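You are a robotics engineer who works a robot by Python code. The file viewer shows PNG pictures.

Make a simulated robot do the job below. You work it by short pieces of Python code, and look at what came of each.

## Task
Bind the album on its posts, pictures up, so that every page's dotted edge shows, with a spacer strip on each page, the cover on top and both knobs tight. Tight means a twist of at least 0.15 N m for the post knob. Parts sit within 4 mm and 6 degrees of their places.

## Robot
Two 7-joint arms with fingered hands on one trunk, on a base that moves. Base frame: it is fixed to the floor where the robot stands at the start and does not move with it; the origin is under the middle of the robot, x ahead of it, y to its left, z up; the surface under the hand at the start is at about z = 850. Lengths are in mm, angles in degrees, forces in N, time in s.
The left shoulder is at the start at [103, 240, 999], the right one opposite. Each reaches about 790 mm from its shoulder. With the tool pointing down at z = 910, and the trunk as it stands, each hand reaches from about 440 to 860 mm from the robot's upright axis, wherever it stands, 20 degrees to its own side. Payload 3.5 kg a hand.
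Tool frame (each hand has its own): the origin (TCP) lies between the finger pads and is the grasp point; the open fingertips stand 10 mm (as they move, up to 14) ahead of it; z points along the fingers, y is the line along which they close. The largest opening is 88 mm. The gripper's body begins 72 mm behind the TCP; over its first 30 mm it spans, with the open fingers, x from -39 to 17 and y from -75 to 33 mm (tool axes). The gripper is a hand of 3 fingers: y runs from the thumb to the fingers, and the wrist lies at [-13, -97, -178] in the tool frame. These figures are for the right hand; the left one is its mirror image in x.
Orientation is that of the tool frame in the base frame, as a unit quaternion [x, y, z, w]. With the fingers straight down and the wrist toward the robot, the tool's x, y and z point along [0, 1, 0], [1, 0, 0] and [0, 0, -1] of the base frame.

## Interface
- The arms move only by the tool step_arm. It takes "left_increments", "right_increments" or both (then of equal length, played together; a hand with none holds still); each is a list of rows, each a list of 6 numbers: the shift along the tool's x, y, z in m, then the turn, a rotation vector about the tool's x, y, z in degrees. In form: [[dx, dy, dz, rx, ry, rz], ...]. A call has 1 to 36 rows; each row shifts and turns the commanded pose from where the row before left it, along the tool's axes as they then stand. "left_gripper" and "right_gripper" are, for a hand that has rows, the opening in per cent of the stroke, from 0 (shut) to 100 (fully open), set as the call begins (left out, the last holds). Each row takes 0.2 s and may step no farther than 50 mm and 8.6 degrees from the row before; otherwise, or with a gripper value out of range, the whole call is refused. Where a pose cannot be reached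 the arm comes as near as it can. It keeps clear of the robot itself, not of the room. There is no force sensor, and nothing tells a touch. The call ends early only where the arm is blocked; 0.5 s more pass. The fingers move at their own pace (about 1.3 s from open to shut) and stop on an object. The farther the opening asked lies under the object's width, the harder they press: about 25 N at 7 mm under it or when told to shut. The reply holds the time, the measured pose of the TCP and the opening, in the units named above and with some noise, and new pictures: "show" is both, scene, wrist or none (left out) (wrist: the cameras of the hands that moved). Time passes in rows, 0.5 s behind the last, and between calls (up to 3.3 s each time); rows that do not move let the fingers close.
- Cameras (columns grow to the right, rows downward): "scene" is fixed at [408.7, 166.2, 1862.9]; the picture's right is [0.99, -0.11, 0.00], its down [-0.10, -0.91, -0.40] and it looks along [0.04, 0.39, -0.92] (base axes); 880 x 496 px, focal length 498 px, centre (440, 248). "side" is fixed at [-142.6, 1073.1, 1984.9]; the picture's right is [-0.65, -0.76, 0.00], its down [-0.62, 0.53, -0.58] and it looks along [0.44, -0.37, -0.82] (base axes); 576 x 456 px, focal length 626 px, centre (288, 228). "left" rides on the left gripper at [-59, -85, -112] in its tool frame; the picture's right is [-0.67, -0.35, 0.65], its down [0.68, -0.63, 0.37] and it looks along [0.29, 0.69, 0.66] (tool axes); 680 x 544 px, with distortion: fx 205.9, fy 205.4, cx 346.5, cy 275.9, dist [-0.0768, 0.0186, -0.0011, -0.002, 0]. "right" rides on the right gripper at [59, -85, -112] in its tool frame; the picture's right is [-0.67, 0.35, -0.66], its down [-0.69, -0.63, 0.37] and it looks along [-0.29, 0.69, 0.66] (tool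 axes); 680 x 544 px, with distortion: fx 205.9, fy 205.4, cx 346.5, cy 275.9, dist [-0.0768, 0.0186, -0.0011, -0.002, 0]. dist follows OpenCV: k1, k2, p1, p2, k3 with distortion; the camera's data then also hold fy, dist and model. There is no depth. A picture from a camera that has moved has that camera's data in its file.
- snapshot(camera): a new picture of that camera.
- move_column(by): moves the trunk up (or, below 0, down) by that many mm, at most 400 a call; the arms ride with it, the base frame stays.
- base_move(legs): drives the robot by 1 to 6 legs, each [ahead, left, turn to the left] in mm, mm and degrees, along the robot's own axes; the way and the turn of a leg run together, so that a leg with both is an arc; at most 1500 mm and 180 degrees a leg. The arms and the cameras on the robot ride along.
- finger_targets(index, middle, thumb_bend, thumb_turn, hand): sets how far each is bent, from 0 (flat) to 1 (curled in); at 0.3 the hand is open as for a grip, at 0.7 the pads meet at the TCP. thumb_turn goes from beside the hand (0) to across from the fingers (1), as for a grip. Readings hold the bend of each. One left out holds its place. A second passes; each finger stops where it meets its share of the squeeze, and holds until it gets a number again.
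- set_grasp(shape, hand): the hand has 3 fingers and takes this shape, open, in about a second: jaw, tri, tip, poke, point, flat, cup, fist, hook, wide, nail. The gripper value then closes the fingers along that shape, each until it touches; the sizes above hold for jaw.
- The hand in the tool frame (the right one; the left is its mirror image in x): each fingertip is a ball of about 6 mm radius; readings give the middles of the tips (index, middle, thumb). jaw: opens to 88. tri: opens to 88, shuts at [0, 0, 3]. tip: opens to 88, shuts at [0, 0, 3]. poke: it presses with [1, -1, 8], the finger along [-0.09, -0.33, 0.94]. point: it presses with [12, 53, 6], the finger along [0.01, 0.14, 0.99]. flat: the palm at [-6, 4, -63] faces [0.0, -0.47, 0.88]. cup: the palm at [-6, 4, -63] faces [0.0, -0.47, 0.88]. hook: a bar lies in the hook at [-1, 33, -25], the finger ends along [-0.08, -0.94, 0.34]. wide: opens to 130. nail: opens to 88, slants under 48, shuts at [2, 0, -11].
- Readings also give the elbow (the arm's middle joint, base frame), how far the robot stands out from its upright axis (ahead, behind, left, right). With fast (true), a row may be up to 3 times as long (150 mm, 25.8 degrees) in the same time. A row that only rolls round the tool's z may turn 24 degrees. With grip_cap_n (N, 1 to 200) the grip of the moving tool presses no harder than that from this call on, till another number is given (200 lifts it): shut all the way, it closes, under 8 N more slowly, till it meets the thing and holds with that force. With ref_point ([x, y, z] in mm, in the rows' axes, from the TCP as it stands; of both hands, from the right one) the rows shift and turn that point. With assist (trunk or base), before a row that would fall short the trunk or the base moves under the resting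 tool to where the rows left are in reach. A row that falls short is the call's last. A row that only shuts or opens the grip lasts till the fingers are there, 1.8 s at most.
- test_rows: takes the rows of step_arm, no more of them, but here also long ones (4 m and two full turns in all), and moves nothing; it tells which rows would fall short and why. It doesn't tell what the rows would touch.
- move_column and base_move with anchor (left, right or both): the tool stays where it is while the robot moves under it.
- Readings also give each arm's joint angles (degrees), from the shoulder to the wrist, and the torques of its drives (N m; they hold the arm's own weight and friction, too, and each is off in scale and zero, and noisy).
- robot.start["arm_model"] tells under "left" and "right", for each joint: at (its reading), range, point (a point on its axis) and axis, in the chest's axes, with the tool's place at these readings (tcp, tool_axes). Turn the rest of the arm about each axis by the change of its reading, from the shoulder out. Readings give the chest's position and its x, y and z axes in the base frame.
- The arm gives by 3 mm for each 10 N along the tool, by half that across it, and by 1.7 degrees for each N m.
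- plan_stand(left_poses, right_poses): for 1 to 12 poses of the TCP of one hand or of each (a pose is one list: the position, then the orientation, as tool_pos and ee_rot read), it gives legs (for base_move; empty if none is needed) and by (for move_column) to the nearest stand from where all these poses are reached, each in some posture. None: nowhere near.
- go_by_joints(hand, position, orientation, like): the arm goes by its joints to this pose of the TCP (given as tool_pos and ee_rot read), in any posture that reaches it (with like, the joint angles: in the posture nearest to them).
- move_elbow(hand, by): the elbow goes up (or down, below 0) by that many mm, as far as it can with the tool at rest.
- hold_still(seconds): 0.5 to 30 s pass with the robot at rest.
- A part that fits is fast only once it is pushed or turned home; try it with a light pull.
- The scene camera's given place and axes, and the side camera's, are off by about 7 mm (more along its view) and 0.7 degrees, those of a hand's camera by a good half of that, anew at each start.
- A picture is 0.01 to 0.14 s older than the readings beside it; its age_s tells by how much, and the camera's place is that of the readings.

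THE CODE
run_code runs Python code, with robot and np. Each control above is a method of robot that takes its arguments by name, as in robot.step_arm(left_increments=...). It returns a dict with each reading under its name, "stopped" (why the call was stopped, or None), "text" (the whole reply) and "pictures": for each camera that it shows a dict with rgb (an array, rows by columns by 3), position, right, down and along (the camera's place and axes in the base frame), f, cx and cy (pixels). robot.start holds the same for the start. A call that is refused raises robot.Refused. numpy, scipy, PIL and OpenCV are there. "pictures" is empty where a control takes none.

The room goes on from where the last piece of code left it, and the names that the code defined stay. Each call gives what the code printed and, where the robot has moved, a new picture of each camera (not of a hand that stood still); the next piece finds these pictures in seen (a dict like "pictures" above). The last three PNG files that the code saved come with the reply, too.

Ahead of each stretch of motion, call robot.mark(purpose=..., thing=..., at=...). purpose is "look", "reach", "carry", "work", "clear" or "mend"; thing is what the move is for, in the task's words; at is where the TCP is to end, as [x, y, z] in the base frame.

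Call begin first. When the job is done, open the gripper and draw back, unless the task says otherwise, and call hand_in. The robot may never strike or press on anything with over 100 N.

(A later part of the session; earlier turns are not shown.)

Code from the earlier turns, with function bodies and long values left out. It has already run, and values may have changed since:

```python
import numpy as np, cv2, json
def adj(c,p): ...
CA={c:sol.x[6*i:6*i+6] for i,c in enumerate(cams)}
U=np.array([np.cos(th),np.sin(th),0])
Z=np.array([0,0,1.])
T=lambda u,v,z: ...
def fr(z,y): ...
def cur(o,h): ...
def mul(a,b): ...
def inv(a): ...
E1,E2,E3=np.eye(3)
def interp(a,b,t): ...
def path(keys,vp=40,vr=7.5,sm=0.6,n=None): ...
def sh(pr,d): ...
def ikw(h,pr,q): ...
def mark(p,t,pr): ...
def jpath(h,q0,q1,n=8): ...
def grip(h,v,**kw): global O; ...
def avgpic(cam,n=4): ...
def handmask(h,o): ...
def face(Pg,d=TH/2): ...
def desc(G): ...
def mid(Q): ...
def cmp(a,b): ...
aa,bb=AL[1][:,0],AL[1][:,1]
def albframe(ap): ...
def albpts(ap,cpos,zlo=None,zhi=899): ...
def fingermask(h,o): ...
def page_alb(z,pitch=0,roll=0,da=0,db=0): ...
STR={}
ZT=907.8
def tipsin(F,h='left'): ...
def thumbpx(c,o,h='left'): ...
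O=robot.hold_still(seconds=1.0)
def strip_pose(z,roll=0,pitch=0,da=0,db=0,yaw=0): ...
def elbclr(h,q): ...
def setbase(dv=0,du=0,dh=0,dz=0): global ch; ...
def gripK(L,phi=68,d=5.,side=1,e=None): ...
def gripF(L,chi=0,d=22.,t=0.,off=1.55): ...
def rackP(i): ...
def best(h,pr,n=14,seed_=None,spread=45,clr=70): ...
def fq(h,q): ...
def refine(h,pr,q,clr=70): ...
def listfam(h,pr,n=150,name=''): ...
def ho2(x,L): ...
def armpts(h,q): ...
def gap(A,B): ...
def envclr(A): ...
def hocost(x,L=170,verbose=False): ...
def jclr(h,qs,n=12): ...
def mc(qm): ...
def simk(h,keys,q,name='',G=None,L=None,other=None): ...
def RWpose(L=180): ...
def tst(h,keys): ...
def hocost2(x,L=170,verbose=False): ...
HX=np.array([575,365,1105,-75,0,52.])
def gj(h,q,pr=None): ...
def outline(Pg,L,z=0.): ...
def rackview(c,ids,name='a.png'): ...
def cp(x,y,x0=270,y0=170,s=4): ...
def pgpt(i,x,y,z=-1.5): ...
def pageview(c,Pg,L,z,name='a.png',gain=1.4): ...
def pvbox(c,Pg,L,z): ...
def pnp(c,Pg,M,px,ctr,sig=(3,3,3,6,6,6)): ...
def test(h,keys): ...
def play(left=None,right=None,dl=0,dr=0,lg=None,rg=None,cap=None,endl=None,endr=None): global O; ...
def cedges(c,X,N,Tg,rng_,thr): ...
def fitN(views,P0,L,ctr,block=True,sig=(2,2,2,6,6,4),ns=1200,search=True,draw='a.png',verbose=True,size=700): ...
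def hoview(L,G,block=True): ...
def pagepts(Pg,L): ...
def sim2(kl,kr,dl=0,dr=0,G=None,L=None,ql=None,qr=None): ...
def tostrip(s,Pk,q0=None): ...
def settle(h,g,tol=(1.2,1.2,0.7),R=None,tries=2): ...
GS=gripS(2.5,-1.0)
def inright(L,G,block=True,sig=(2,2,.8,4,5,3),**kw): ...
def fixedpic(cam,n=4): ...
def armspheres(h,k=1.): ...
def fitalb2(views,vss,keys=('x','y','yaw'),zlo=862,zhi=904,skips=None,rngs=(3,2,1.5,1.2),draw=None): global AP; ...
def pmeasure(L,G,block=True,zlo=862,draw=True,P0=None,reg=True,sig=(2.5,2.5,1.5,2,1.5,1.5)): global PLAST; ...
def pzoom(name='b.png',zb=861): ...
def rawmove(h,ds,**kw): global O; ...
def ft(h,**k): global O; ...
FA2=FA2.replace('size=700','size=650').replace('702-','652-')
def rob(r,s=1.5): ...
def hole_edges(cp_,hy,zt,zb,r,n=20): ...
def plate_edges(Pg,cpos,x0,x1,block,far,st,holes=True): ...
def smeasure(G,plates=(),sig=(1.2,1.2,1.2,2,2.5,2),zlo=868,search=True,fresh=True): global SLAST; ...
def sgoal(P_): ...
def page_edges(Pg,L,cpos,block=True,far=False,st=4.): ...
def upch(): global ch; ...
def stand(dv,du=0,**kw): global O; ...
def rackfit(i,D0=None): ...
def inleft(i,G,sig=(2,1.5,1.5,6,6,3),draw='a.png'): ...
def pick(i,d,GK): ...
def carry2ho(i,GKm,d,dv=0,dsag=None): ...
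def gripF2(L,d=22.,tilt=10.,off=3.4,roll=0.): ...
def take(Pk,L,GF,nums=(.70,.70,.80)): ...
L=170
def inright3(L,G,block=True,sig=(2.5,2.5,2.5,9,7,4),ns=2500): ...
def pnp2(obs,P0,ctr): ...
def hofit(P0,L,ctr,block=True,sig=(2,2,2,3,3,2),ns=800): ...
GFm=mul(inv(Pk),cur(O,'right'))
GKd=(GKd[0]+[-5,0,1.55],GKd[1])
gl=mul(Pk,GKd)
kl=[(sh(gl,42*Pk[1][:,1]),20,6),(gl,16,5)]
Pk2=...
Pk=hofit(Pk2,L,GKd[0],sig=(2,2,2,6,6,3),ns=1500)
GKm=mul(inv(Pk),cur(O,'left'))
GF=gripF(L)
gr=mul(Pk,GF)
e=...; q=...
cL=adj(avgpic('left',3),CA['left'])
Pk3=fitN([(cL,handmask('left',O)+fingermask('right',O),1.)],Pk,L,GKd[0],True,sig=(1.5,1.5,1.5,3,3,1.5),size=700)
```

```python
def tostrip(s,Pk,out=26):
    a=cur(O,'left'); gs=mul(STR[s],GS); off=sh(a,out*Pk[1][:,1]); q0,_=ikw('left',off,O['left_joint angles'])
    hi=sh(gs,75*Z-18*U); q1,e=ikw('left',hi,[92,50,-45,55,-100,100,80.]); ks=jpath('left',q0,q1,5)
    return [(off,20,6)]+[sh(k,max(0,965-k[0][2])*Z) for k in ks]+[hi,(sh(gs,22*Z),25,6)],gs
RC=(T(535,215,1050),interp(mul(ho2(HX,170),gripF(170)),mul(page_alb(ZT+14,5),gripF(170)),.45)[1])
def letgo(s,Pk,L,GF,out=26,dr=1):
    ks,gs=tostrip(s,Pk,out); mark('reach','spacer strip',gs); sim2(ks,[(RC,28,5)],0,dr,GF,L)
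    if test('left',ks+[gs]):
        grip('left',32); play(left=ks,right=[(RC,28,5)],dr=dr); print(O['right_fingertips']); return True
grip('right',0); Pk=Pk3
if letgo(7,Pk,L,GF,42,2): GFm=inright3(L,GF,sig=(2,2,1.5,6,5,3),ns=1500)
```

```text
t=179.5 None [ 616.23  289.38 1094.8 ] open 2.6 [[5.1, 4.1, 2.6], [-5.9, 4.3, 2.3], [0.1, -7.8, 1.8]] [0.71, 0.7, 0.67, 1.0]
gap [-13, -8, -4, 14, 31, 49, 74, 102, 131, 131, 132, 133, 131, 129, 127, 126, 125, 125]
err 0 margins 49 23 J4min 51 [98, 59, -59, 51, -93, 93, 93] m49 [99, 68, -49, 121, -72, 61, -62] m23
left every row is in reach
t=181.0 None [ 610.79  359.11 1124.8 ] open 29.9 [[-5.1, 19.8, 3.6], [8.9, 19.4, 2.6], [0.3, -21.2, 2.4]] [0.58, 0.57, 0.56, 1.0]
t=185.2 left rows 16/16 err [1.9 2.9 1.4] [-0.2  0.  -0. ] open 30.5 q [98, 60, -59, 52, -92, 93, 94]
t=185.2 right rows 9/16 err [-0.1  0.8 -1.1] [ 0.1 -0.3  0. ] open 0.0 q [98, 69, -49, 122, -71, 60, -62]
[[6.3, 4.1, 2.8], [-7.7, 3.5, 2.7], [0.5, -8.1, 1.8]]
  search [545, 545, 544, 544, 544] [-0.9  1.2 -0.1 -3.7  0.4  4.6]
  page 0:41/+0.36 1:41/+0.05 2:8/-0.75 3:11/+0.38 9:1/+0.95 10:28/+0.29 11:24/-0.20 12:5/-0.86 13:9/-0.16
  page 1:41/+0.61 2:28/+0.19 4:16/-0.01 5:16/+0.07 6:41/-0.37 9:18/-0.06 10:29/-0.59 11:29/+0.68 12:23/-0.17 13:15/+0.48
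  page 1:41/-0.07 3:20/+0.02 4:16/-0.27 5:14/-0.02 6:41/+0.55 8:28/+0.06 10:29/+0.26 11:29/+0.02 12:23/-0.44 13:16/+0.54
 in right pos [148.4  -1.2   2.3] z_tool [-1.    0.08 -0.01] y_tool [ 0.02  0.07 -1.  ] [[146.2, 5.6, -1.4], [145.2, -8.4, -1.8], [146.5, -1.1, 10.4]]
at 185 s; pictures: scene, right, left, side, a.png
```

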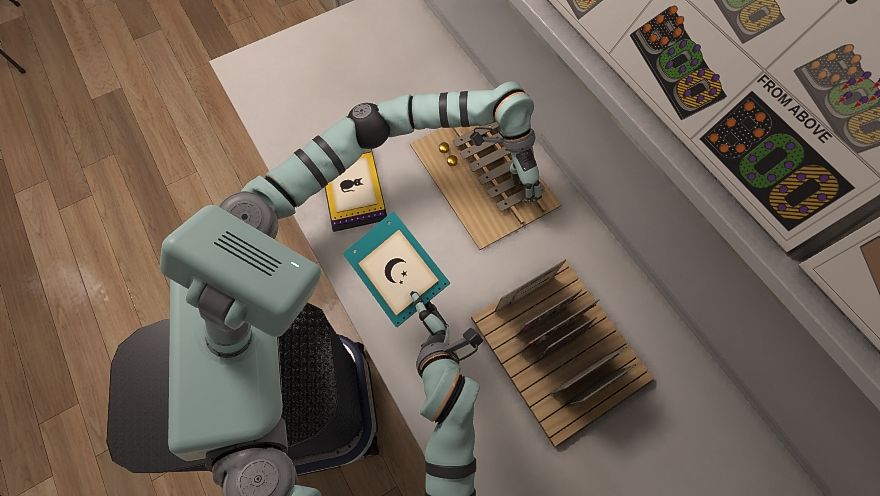

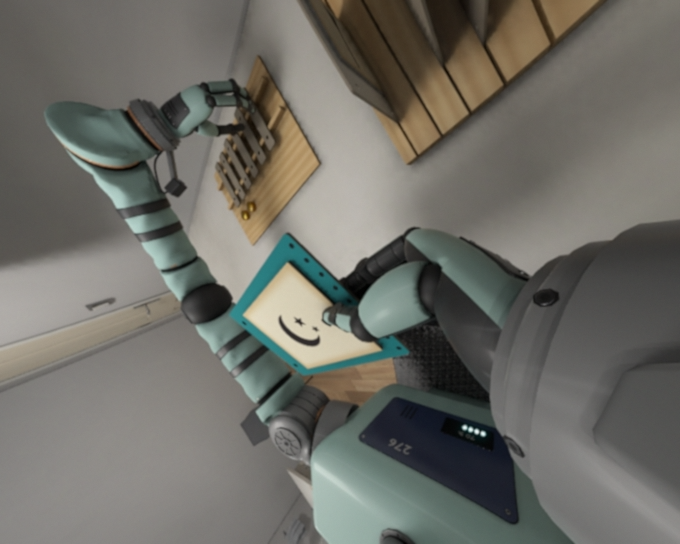

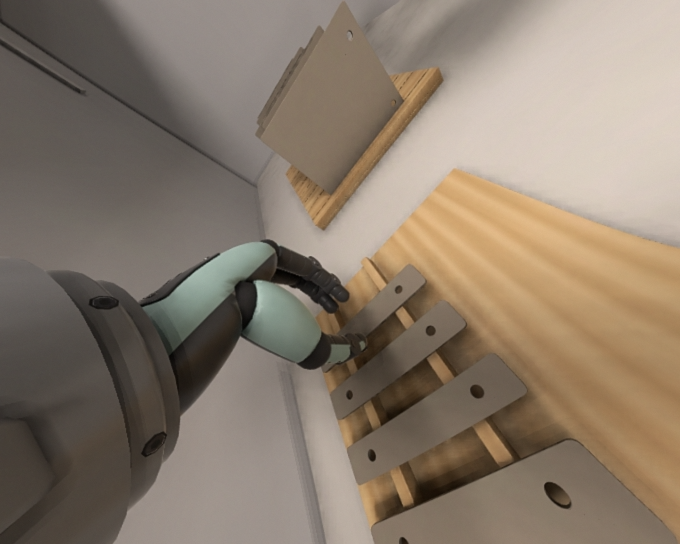

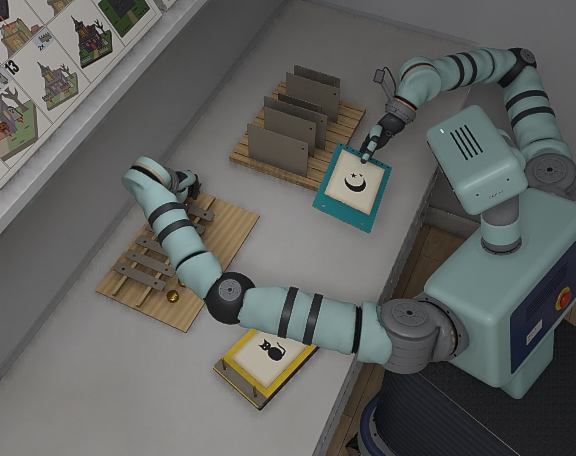

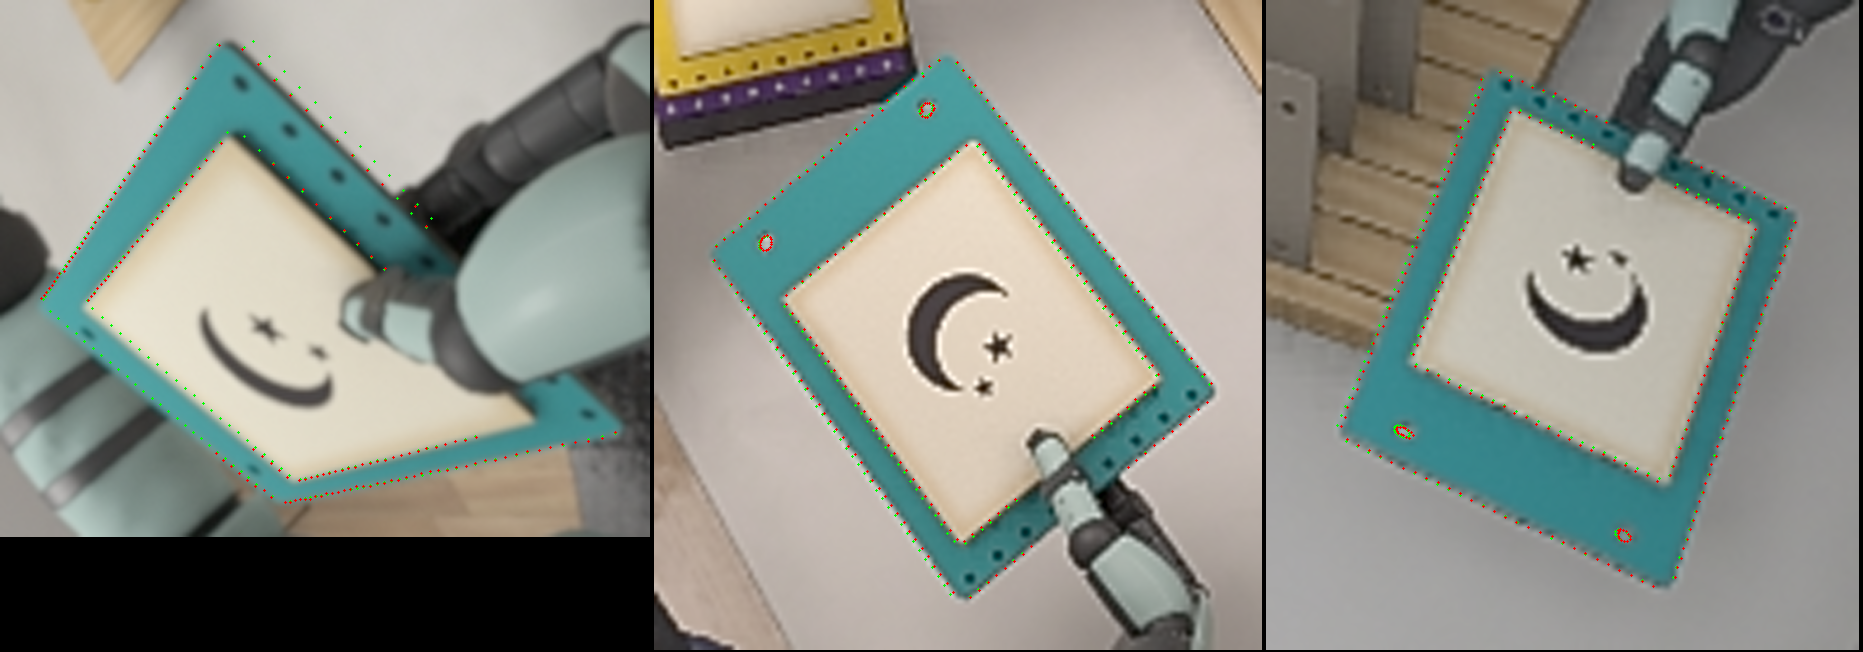

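```python
def stripfit(s):
    c=adj(avgpic('left',4),CA['left']); ds=[]
    for k in ([s,s-1] if s>2 else [s]):
        Q=face(fitN([(c,thumbpx(None,O),1.)],mid(STR[k]),'strip',(12,0,0),False,sig=(1.5,1.5,1.2,.3,.3,.7),ns=400,draw='a.png' if k==s else None,size=700,verbose=False)); d=cmp(STR[k],Q); print('  strip',k,d); ds.append(Q)
    dz=np.mean([(q[0]+12*q[1][:,0])[2]-STR[k][0][2] for q,k in zip(ds,(s,s-1))]); Q=ds[0]; ctr=Q[0]+12*Q[1][:,0]; cz=STR[s][0][2]+.5*dz+.25
    ray=ctr-np.array(c['position']); ctr=ctr+ray*(cz-ctr[2])/ray[2]; R=fr(Z,Q[1][:,1]); return ctr-12*R[:,0],R
def pickstrip(s):
    Qs=stripfit(s); gs=mul(Qs,GS); mark('reach','spacer strip',gs); play(left=[(sh(gs,-.5*Z),11,5)]); settle('left',gs,tol=(3,1.6,.8),tries=1); print(tipsin(Qs))
    grip('left',0,grip_cap_n=7); a=cur(O,'left'); mark('carry','spacer strip',mul(strip_pose(915,da=-72,db=80),GS)); play(left=[(sh(a,16*Z),8,5)])
    c=adj(avgpic('left',4),CA['left']); tp=cur(O,'left'); Q=face(fitN([(c,thumbpx(None,O),1.)],mid(mul(tp,inv(GS))),'strip',(12,0,0),False,sig=(1,1.5,1,4,3,4),size=700)); G=mul(inv(Q),tp); print(desc(G),tipsin(Q)); return G
GSm=pickstrip(7)
```

```text
strip 7 (array([0.28, 0.28, 1.09]), array([ 0.09,  0.04, -0.13]))
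  strip 6 (array([1.42, 0.56, 0.06]), array([-0.  ,  0.39, -0.03]))
t=186.4 left rows 4/4 err [-1.1 -1.4 -0. ] [ 0.3  0.1 -0.1] open 30.5 q [95, 59, -59, 54, -92, 89, 96]
[[33.2, -8.1, -4.0], [32.8, 5.9, -2.4], [-7.8, -2.8, -2.4]]
t=187.5 None [876.35 347.94 872.  ] open 21.2 [[-5.2, 14.2, 2.8], [8.8, 15.3, 2.6], [-0.5, -15.1, 1.3]] [0.62, 0.62, 0.6, 1.0]
t=188.8 left rows 4/4 err [-0.7 -0.3  0.4] [0. 0. 0.] open 19.4 q [97, 59, -59, 54, -93, 91, 95]
  search [63, 63, 62, 62, 61] [-0.6  2.3 -0.6 -1.1 -3.2  1.4]
  page 0:3/-0.00 1:9/-0.15 2:22/+0.11 3:23/-0.07 5:11/+0.14 7:9/+0.16 8:17/-0.14
pos [13.2 -4.2  1.2] z_tool [-0.01  0.04 -1.  ] y_tool [ 1.   -0.03 -0.01] [[27.2, -9.8, -2.0], [28.7, 4.2, -1.3], [-1.9, -4.2, 0.1]]
at 189 s; pictures: scene, left, side, a.png
```

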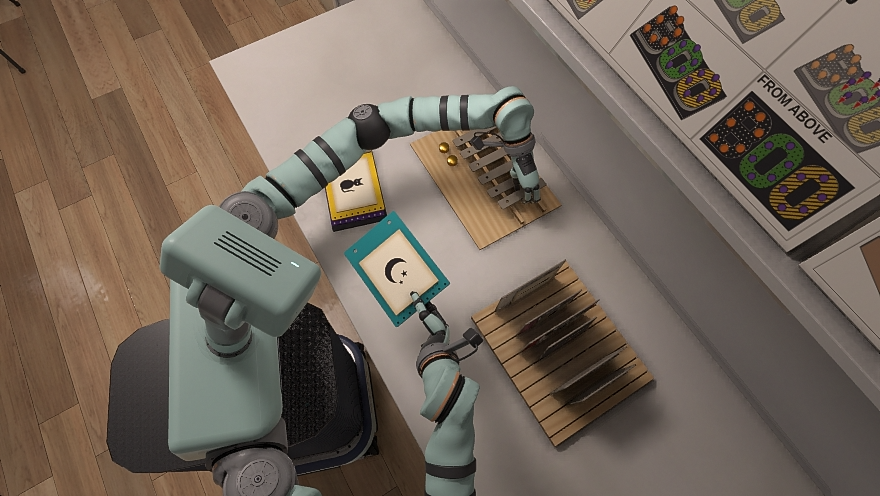

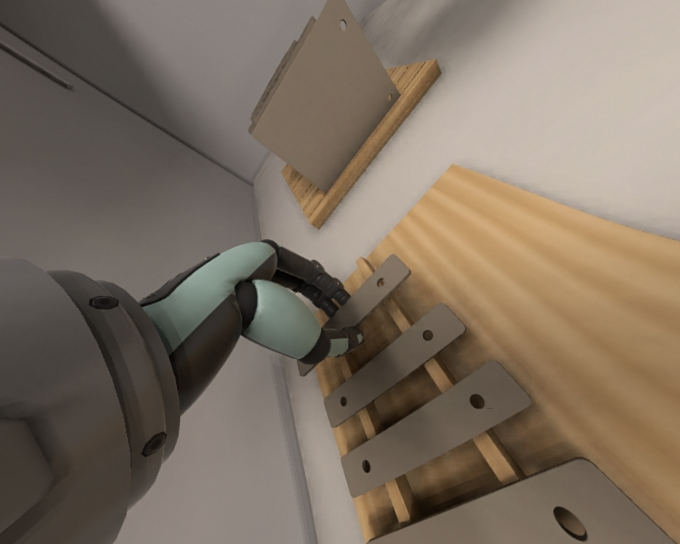

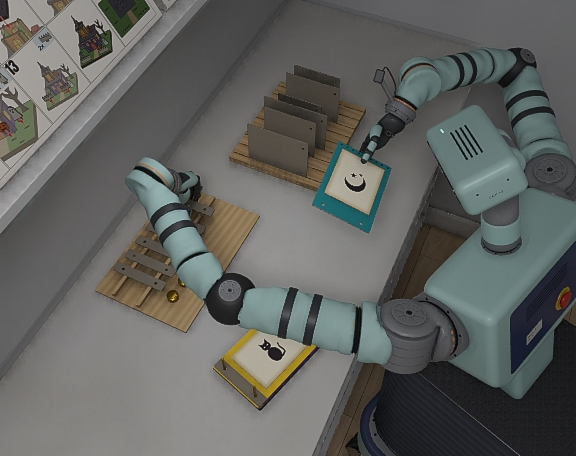

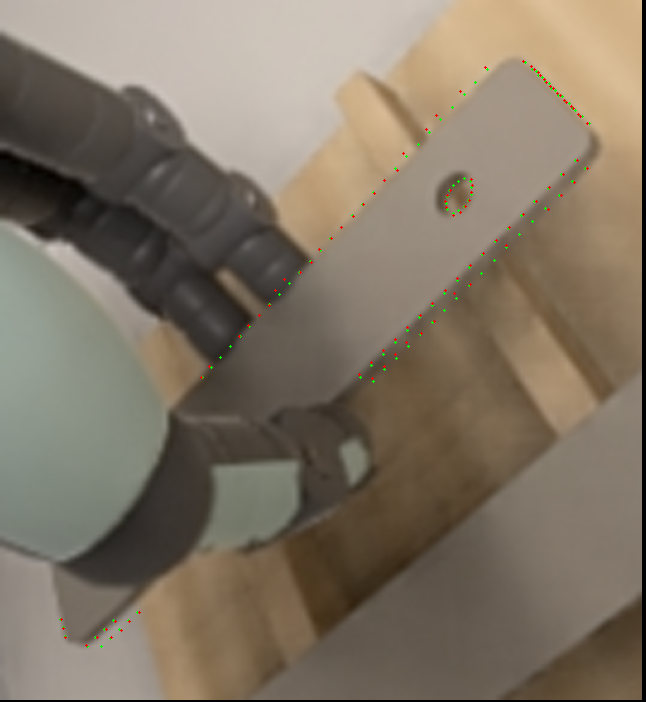

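```python
def toalbum(L,GFm,GSm,pitch,ztop):
    global PLAST
    hv=mul(page_alb(ZT+9,pitch),GFm); a=cur(O,'left'); LW=mul(strip_pose(915,da=-72,db=80),GSm); near=sh(hv,40*Z+75*aa)
    kl=[(sh(a,45*Z-8*U),30,6),sh(LW,28*Z),LW]; kr=[(near,32,6)]; n=len(path([a]+kl))-len(path([cur(O,'right')]+kr))
    sim2(kl,kr,0,n,GFm,L); mark('carry','page',hv); play(left=kl,right=kr,dr=n); return regleft(L,GFm,GSm,ztop)
def regleft(L,GFm,GSm,ztop):
    global PLAST
    cL=adj(avgpic('left',5),CA['left']); P0=mul(cur(O,'right'),inv(GFm)); plS=[(mul(cur(O,'left'),inv(GSm)),0,24,60)]; plP=[(face(P0),-5,L+5,66)]
    sL=handmask('left',O)+fingermask('left',O)+handmask('right',O); sF=armspheres('left')+armspheres('right')
    vs=[(cL,sL,plS+plP)]+[(fixedpic(k),sF,plS+plP) for k in('scene','side')]
    cs_=fitalb2(vs,[(1.2,1.2,.5,.12,.12,.12)]+[(.1,.1,.1,.001,.001,.001)]*2,zlo=ztop+3,zhi=906,skips=[(),(4,5,6,7),(4,5,6,7)],draw='b.png')
    PLAST=dict(views=[(c,) for c in cs_]); return cs_
toalbum(L,GFm,GSm,5,866);
```

```text
gap [126, 125, 126, 133, 142, 135, 119, 105, 93, 84, 82, 87, 94, 91, 88]
err 0 margins 28 17 J4min 54 [72, 119, -66, 81, -67, 114, 35] m28 [124, 24, -72, 116, -124, 57, 27] m28
t=192.8 left rows 14/14 err [ 0.  -0.7 -2.6] [-0.3 -0.  -0. ] open 19.3 q [70, 120, -64, 82, -66, 113, 35]
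t=192.8 right rows 10/14 err [-1.   0.6  0.1] [ 0.2  0.3 -0.2] open 0.5 q [124, 24, -71, 117, -125, 59, 27]
  alb 0:26/-0.08 1:46/-0.11 2:8/-0.22 3:20/+0.01 4:19/+0.07 5:19/+0.28 6:19/+0.22 7:19/+0.15 cam [ 0.19 -1.15  0.16 -0.47 -0.3   0.01]
  alb 1:2/+0.04 2:2/+0.15 3:3/-0.24 cam [ 0.   -0.01 -0.    0.    0.    0.  ]
  alb 0:11/-0.01 1:48/+0.06 2:16/+0.81 3:4/-0.00 cam [ 0.   -0.01 -0.01  0.    0.    0.  ]
  album shift [-0.28  0.12] yaw -0.07
at 193 s; pictures: scene, right, left, side, b.png
```

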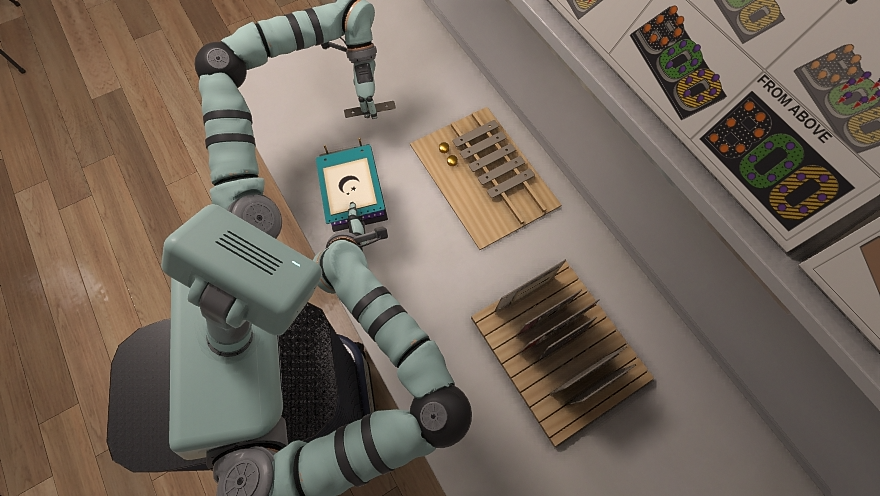

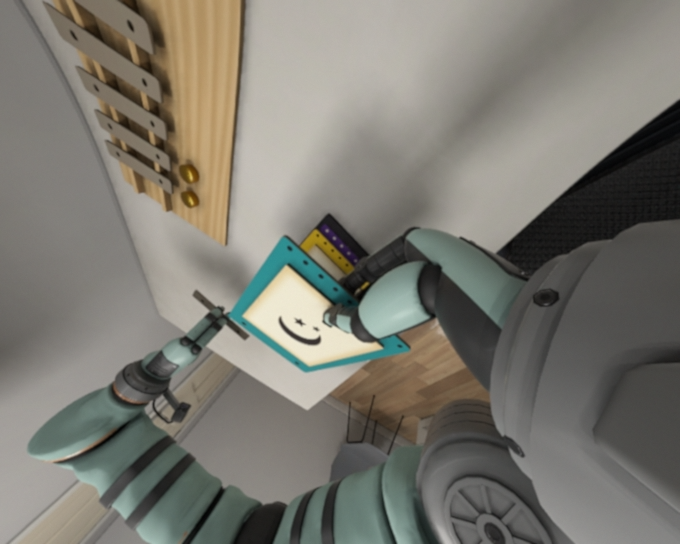

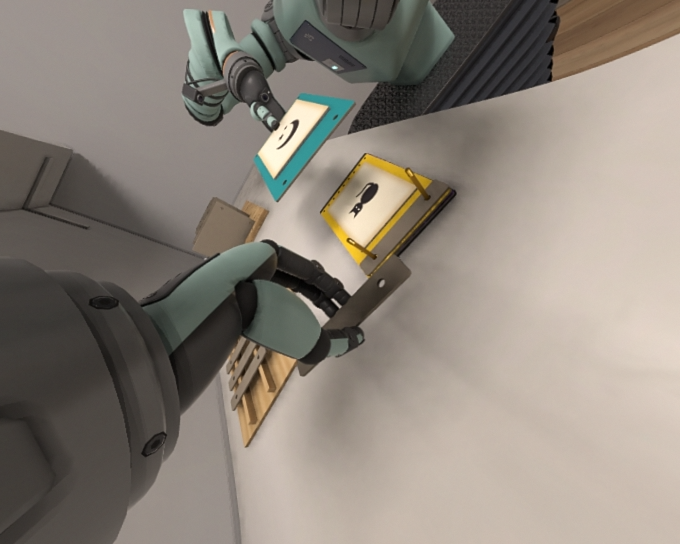

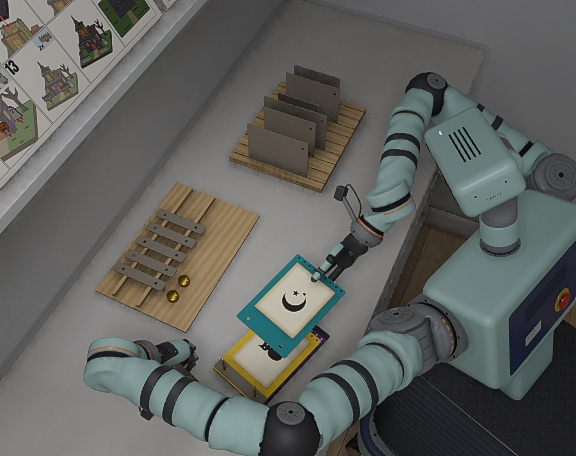

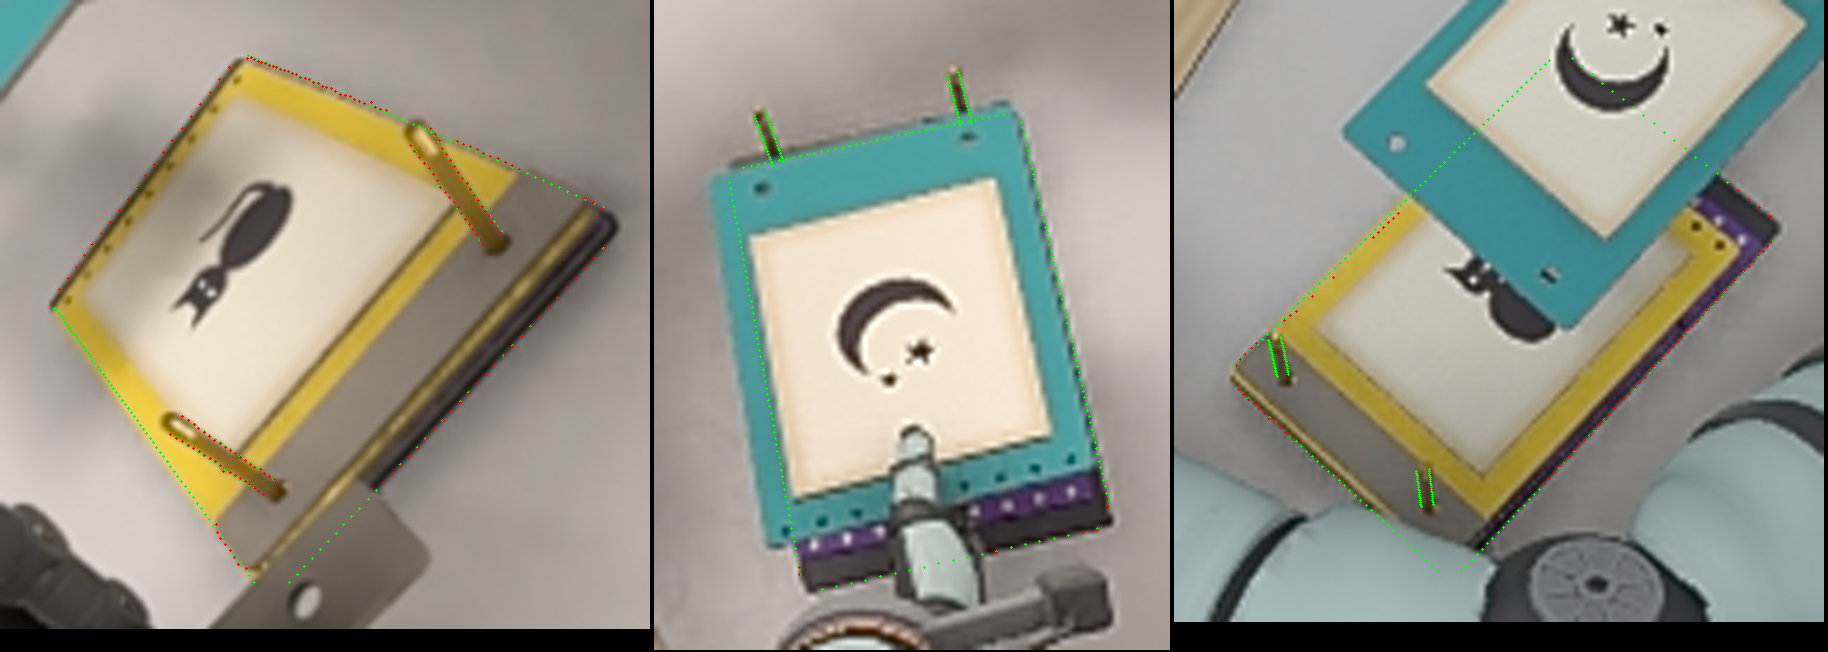

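```python
NP=2; NS=2; LP=6.0
def stack():
    out=[(face(page_alb(854+LP*k)),0,190-10*k,60) for k in range(NP)]
    return out+[(strip_pose(857+LP*(NS-1)),1,23,60)]
_albpts=albpts
def albpts(ap,cpos,zlo=None,zhi=899):
    X,N,Tg,tag=_albpts(ap,cpos,zlo,zhi); F=albframe(ap); cp_=F[1].T@(cpos-F[0]); M=[];Nn=[];tg=[]
    for j,b in enumerate((-40,40)):
        d=np.array([0,b,0.])-cp_; a0=np.arctan2(d[1],d[0])
        for a in a0+np.radians(np.linspace(-60,60,9)): e=np.array([np.cos(a),np.sin(a),0]); M.append(np.array([0,b,ZT])+RT*e); Nn.append(e); tg.append(8+j)
    M,Nn=np.array(M),np.array(Nn)
    return np.r_[X,F[0]+M@F[1].T],np.r_[N,Nn@F[1].T],np.r_[Tg,np.cross(E3,Nn)@F[1].T],np.r_[tag,tg]
RT=2.2
FA2=FA2.replace("~occl(c,X,pl_)","~occl(c,X,pl_)&~(occl(c,X,stack(),2.0)&(tag<4))").replace("~np.isin(tag,sk)","~np.isin(tag,tuple(sk)+((8,9) if len(sk) else ()))")
FA2=FA2.replace("np.concatenate([(((proj(c,albpts(a,v[0]['position'],zlo,zhi)[0])-m[1])*m[2]).sum(1)/np.where(m[4]<4,.5,.4))[m[3]]","np.concatenate([rob((((proj(c,albpts(a,v[0]['position'],zlo,zhi)[0])-m[1])*m[2]).sum(1)/np.where(m[4]<4,.5,.35))[m[3]])").replace("least_squares(rs,x,loss='cauchy',f_scale=1.5)","least_squares(rs,x)"); assert 'rob(' in FA2; exec(FA2)
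regleft(L,GFm,GSm,866);
```

```text
alb 0:26/-0.13 3:20/-0.07 4:19/+0.16 5:19/+0.19 6:19/+0.24 7:19/+0.12 8:9/-0.07 9:9/-0.07 cam [-0.72  0.27  0.56 -0.1  -0.03  0.02]
  alb 1:2/+0.01 2:2/+0.21 3:3/-0.32 cam [ 0.   -0.01 -0.    0.    0.    0.  ]
  alb 1:48/+0.02 3:4/-0.05 cam [ 0.01  0.01 -0.   -0.    0.   -0.  ]
  album shift [-0.16  0.01] yaw 0.04
at 193 s; pictures: b.png
```

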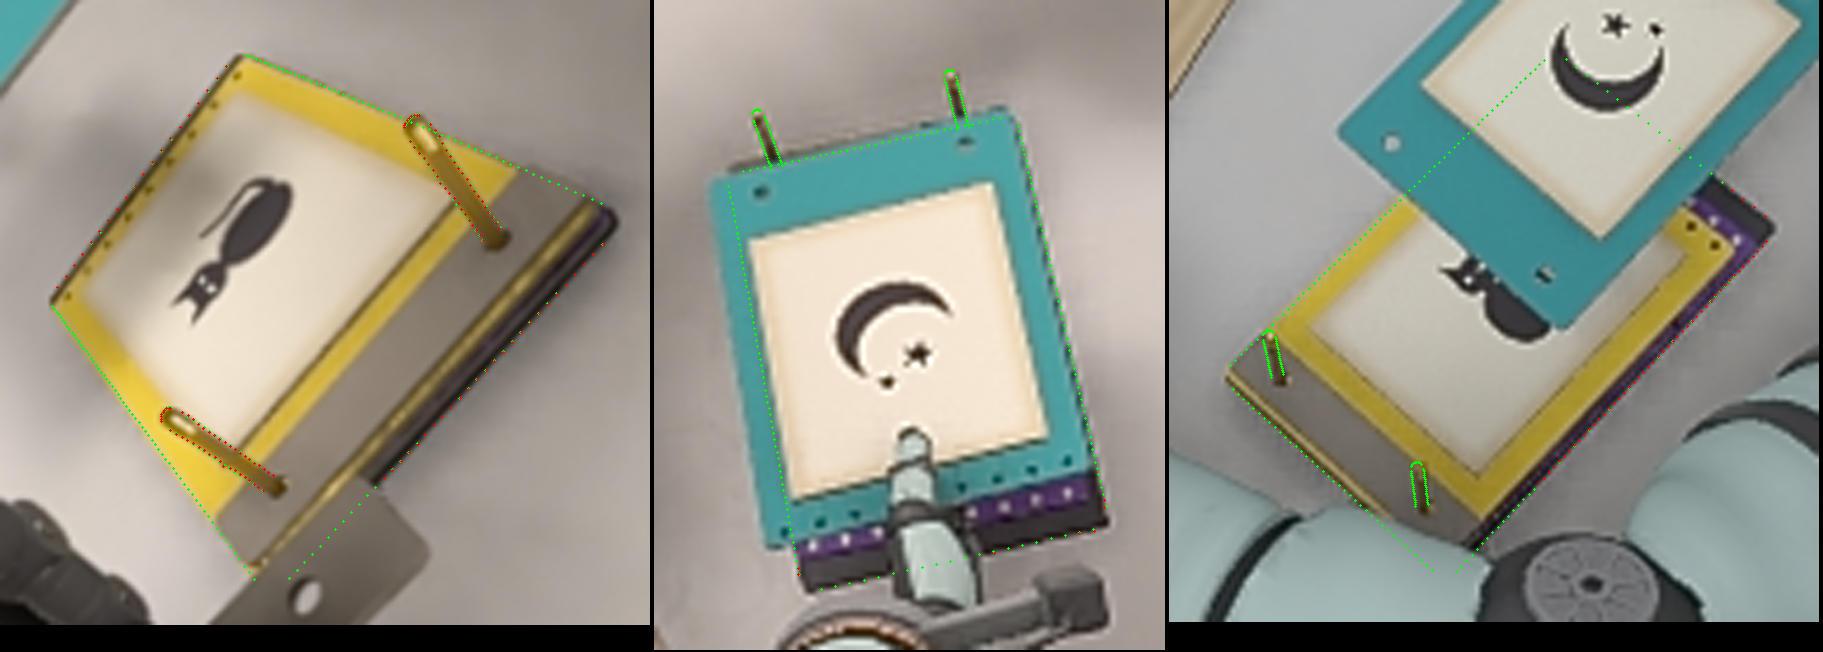

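```python
GFm=pmeasure(L,GFm,reg=False,draw=False,sig=(2.5,2.5,3,4,2,1.5))
g=mul(page_alb(ZT+5,5),GFm); play(right=[(sh(g,14*Z+10*aa),25,5),(g,10,4)])
GFm=pmeasure(L,GFm,reg=False,sig=(2,2,2,3,1.5,1)); pzoom(); print(O['right_fingertips'])
```

```text
search [557, 557, 557, 557, 557] [-1.6  1.8  1.5  3.1 -0.4 -0.1]
  page 0:41/-0.05 1:41/+0.02 2:28/-0.46 3:2/-0.20 8:28/+0.53 10:29/-0.11 11:29/+0.21 12:23/-0.20 13:19/-0.22
  page 1:41/+0.32 2:28/+0.01 4:14/-0.54 5:14/+0.12 6:41/+0.06 9:18/+0.42 10:29/-0.21 11:29/+0.34 12:23/+0.18 13:16/+0.33
  page 0:41/+0.33 3:21/+0.04 4:16/+0.08 5:16/-0.36 7:41/-0.08 8:28/+0.30 10:29/+0.30 11:29/+0.01 12:23/+0.03 13:15/+0.46
 near [ 73.49   1.08 955.97]  far [ 73.22   0.9  961.24] pitch 5.2 roll -3.8
  pos [150.1  -2.8   0.2] z_tool [-1.    0.08 -0.01] y_tool [ 0.01  0.01 -1.  ]
t=194.5 right rows 6/6 err [1.8 0.6 1.2] [-0.3 -0.1  0. ] open 0.0 q [121, 9, -74, 101, -127, 55, 26]
  search [578, 575, 575, 575, 575] [ 0.8  0.7 -3.9  2.  -0.8 -0.7]
  page 0:41/-0.10 1:41/-0.03 2:27/-0.22 3:23/-0.04 4:12/+0.17 5:10/+0.25 8:20/+0.26 10:29/-0.10 11:29/+0.20 12:23/-0.11 13:19/-0.18
  page 1:41/+0.04 2:28/+0.04 4:14/+0.18 5:12/+0.13 6:41/+0.03 9:19/+0.05 10:29/+0.02 11:29/+0.11 12:23/-0.15 13:16/+0.55
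  page 0:41/+0.37 3:18/+0.04 4:16/-0.26 5:8/+0.03 7:36/-0.13 8:20/+0.31 10:29/+0.33 11:29/-0.08 12:23/-0.02 13:15/+0.51
 near [ -0.24   2.31 907.74]  far [  0.76   2.3  908.31] pitch 6.9 roll -0.4
  pos [149.5  -1.7   1.6] z_tool [-1.    0.07  0.01] y_tool [-0.01  0.   -1.  ]
[[4.5, 3.6, 3.5], [-10.0, 3.4, 2.9], [0.2, -7.8, 1.7]]
at 195 s; pictures: scene, right, side, a.png, b.png
```

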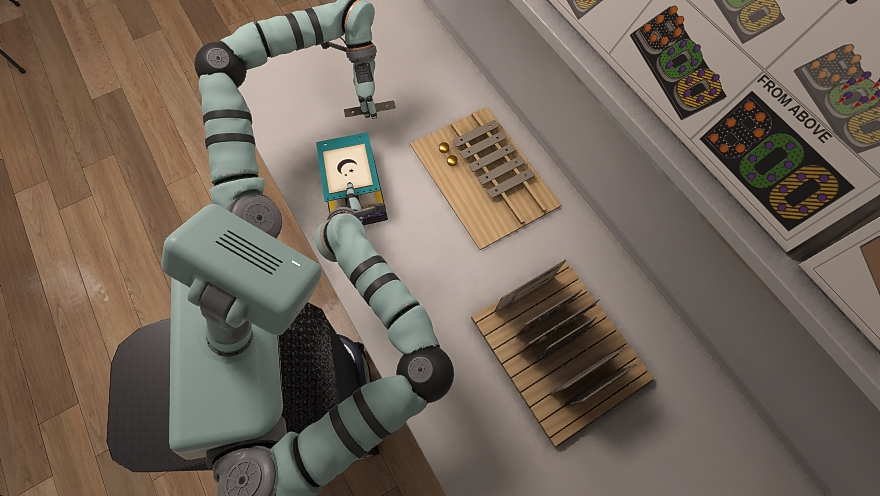

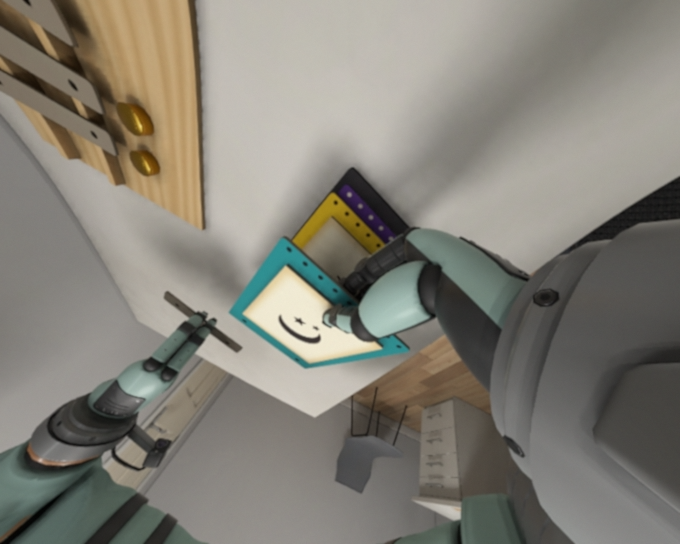

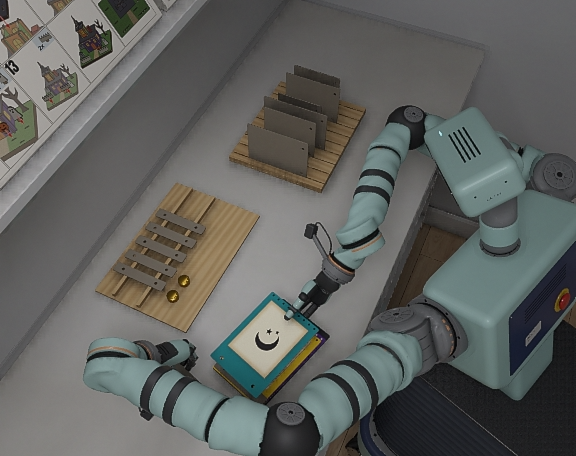

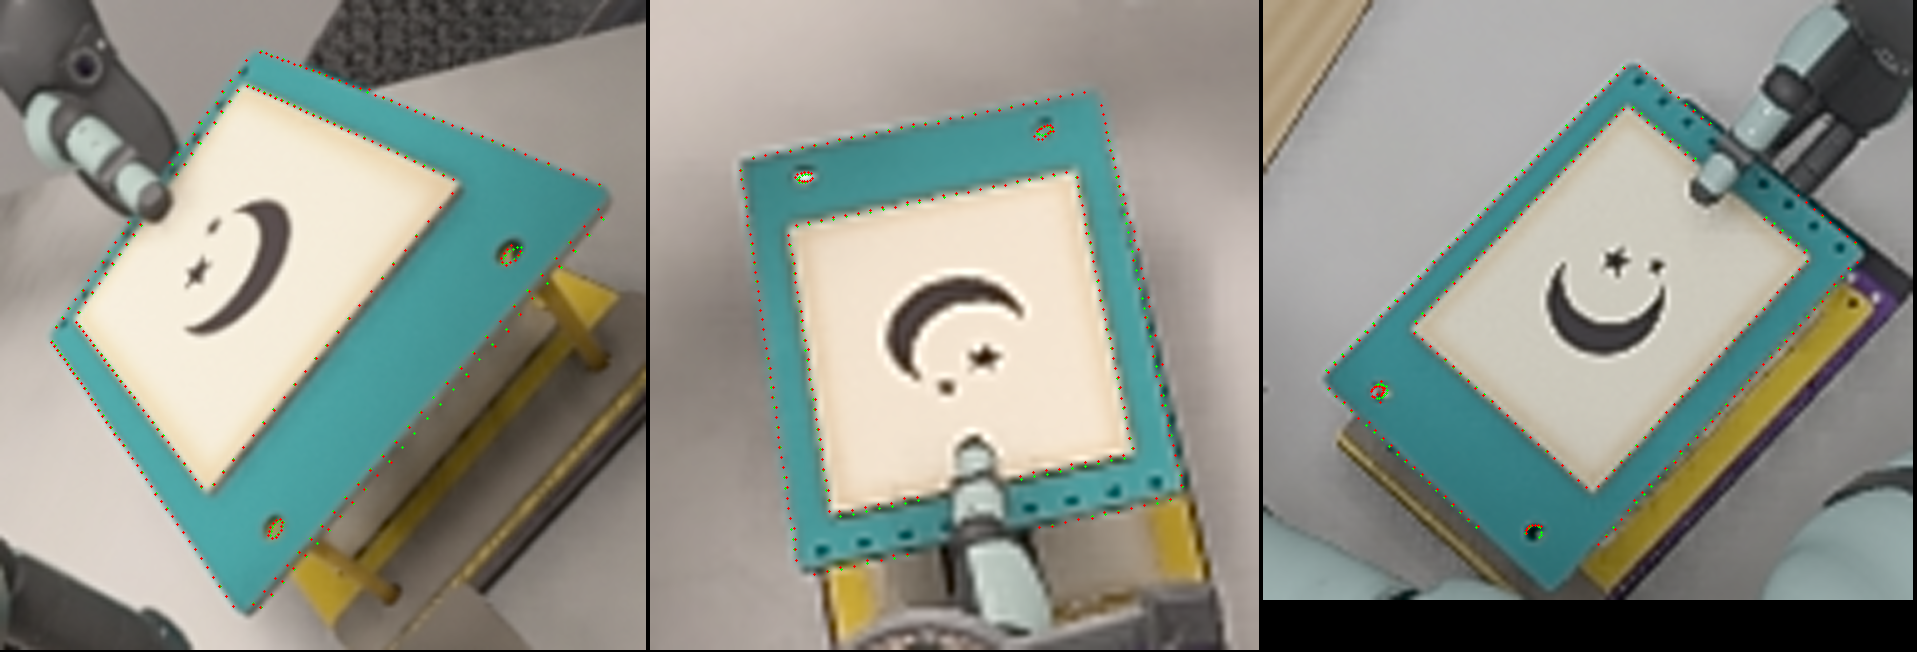

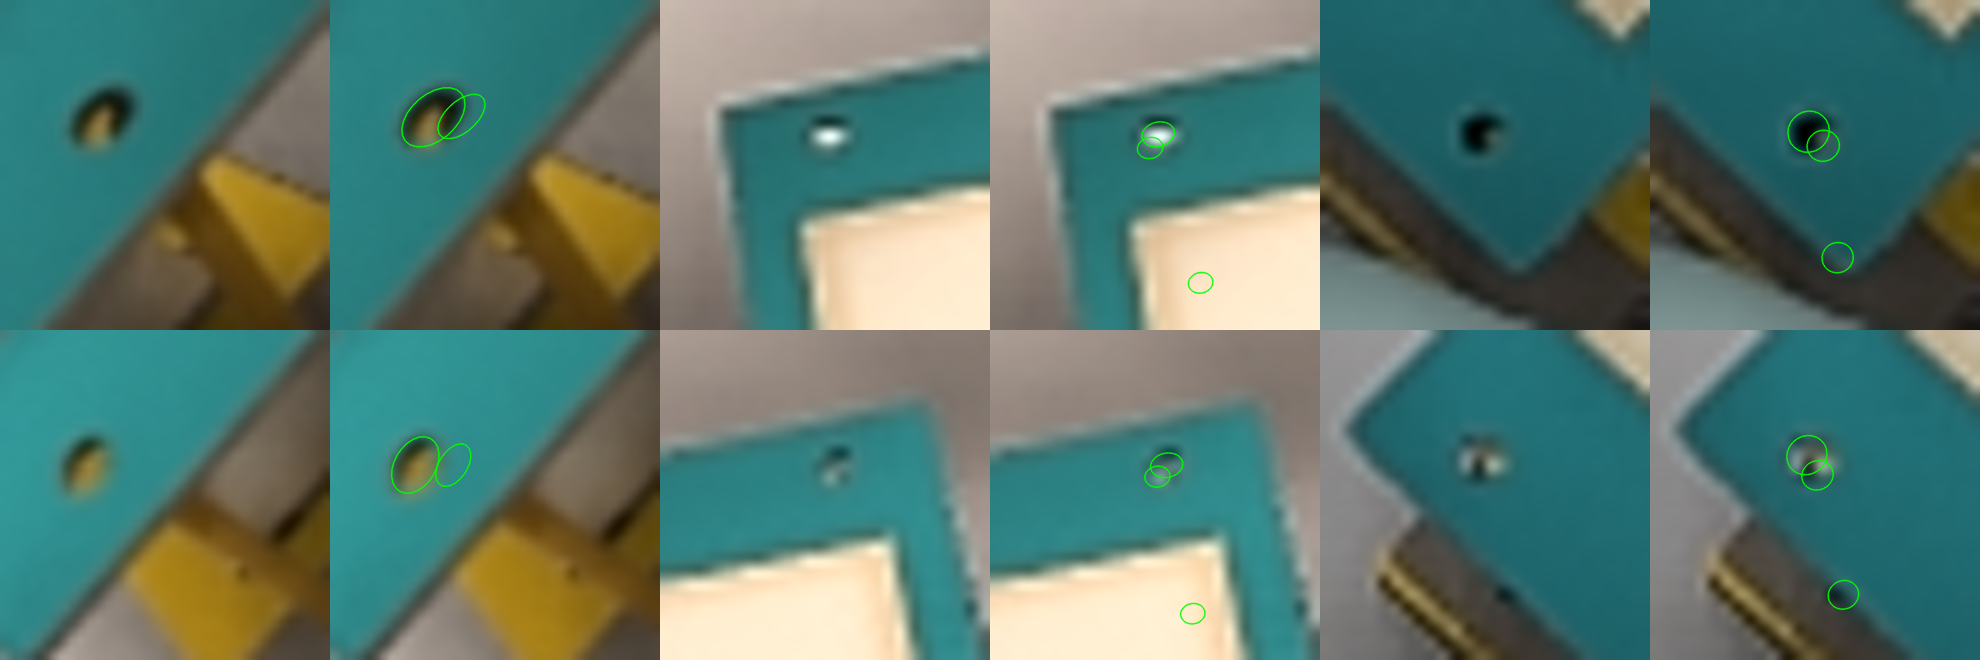

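```python
g=mul(page_alb(ZT+0.8,6.5,-0.4),GFm); play(right=[(g,3,2)])
GFm=pmeasure(L,GFm,reg=False,sig=(1.5,1.5,2,3,1.5,1),draw=False); pzoom()
```

```text
t=195.6 right rows 2/2 err [ 0.5 -0.4 -0. ] [-0.1  0.2 -0. ] open 0.0 q [121, 9, -75, 101, -127, 54, 26]
  search [578, 576, 564, 564, 563] [ 1.  -1.4 -2.3 -0.1 -1.2  0.3]
  page 0:41/-0.04 1:41/-0.12 2:28/-0.22 3:23/-0.10 4:11/-0.31 5:11/-0.04 8:14/+0.40 10:29/-0.01 11:29/+0.13 12:23/-0.11 13:19/-0.15
  page 1:41/+0.13 2:28/+0.11 4:14/+0.10 5:12/-0.11 6:41/-0.02 9:19/+0.11 10:29/-0.05 11:29/+0.21 12:23/-0.12 13:16/+0.45
  page 0:41/+0.28 3:20/+0.18 4:16/-0.64 5:11/+0.46 7:36/+0.03 8:20/+0.25 10:29/+0.25 11:29/+0.00 12:23/-0.04 13:15/+0.55
 near [  0.84  -0.37 906.28]  far [  0.4   -0.37 906.74] pitch 7.5 roll -0.3
  pos [149.5  -1.5   1.4] z_tool [-1.    0.08  0.03] y_tool [-0.03  0.   -1.  ]
at 196 s; pictures: scene, side, b.png
```

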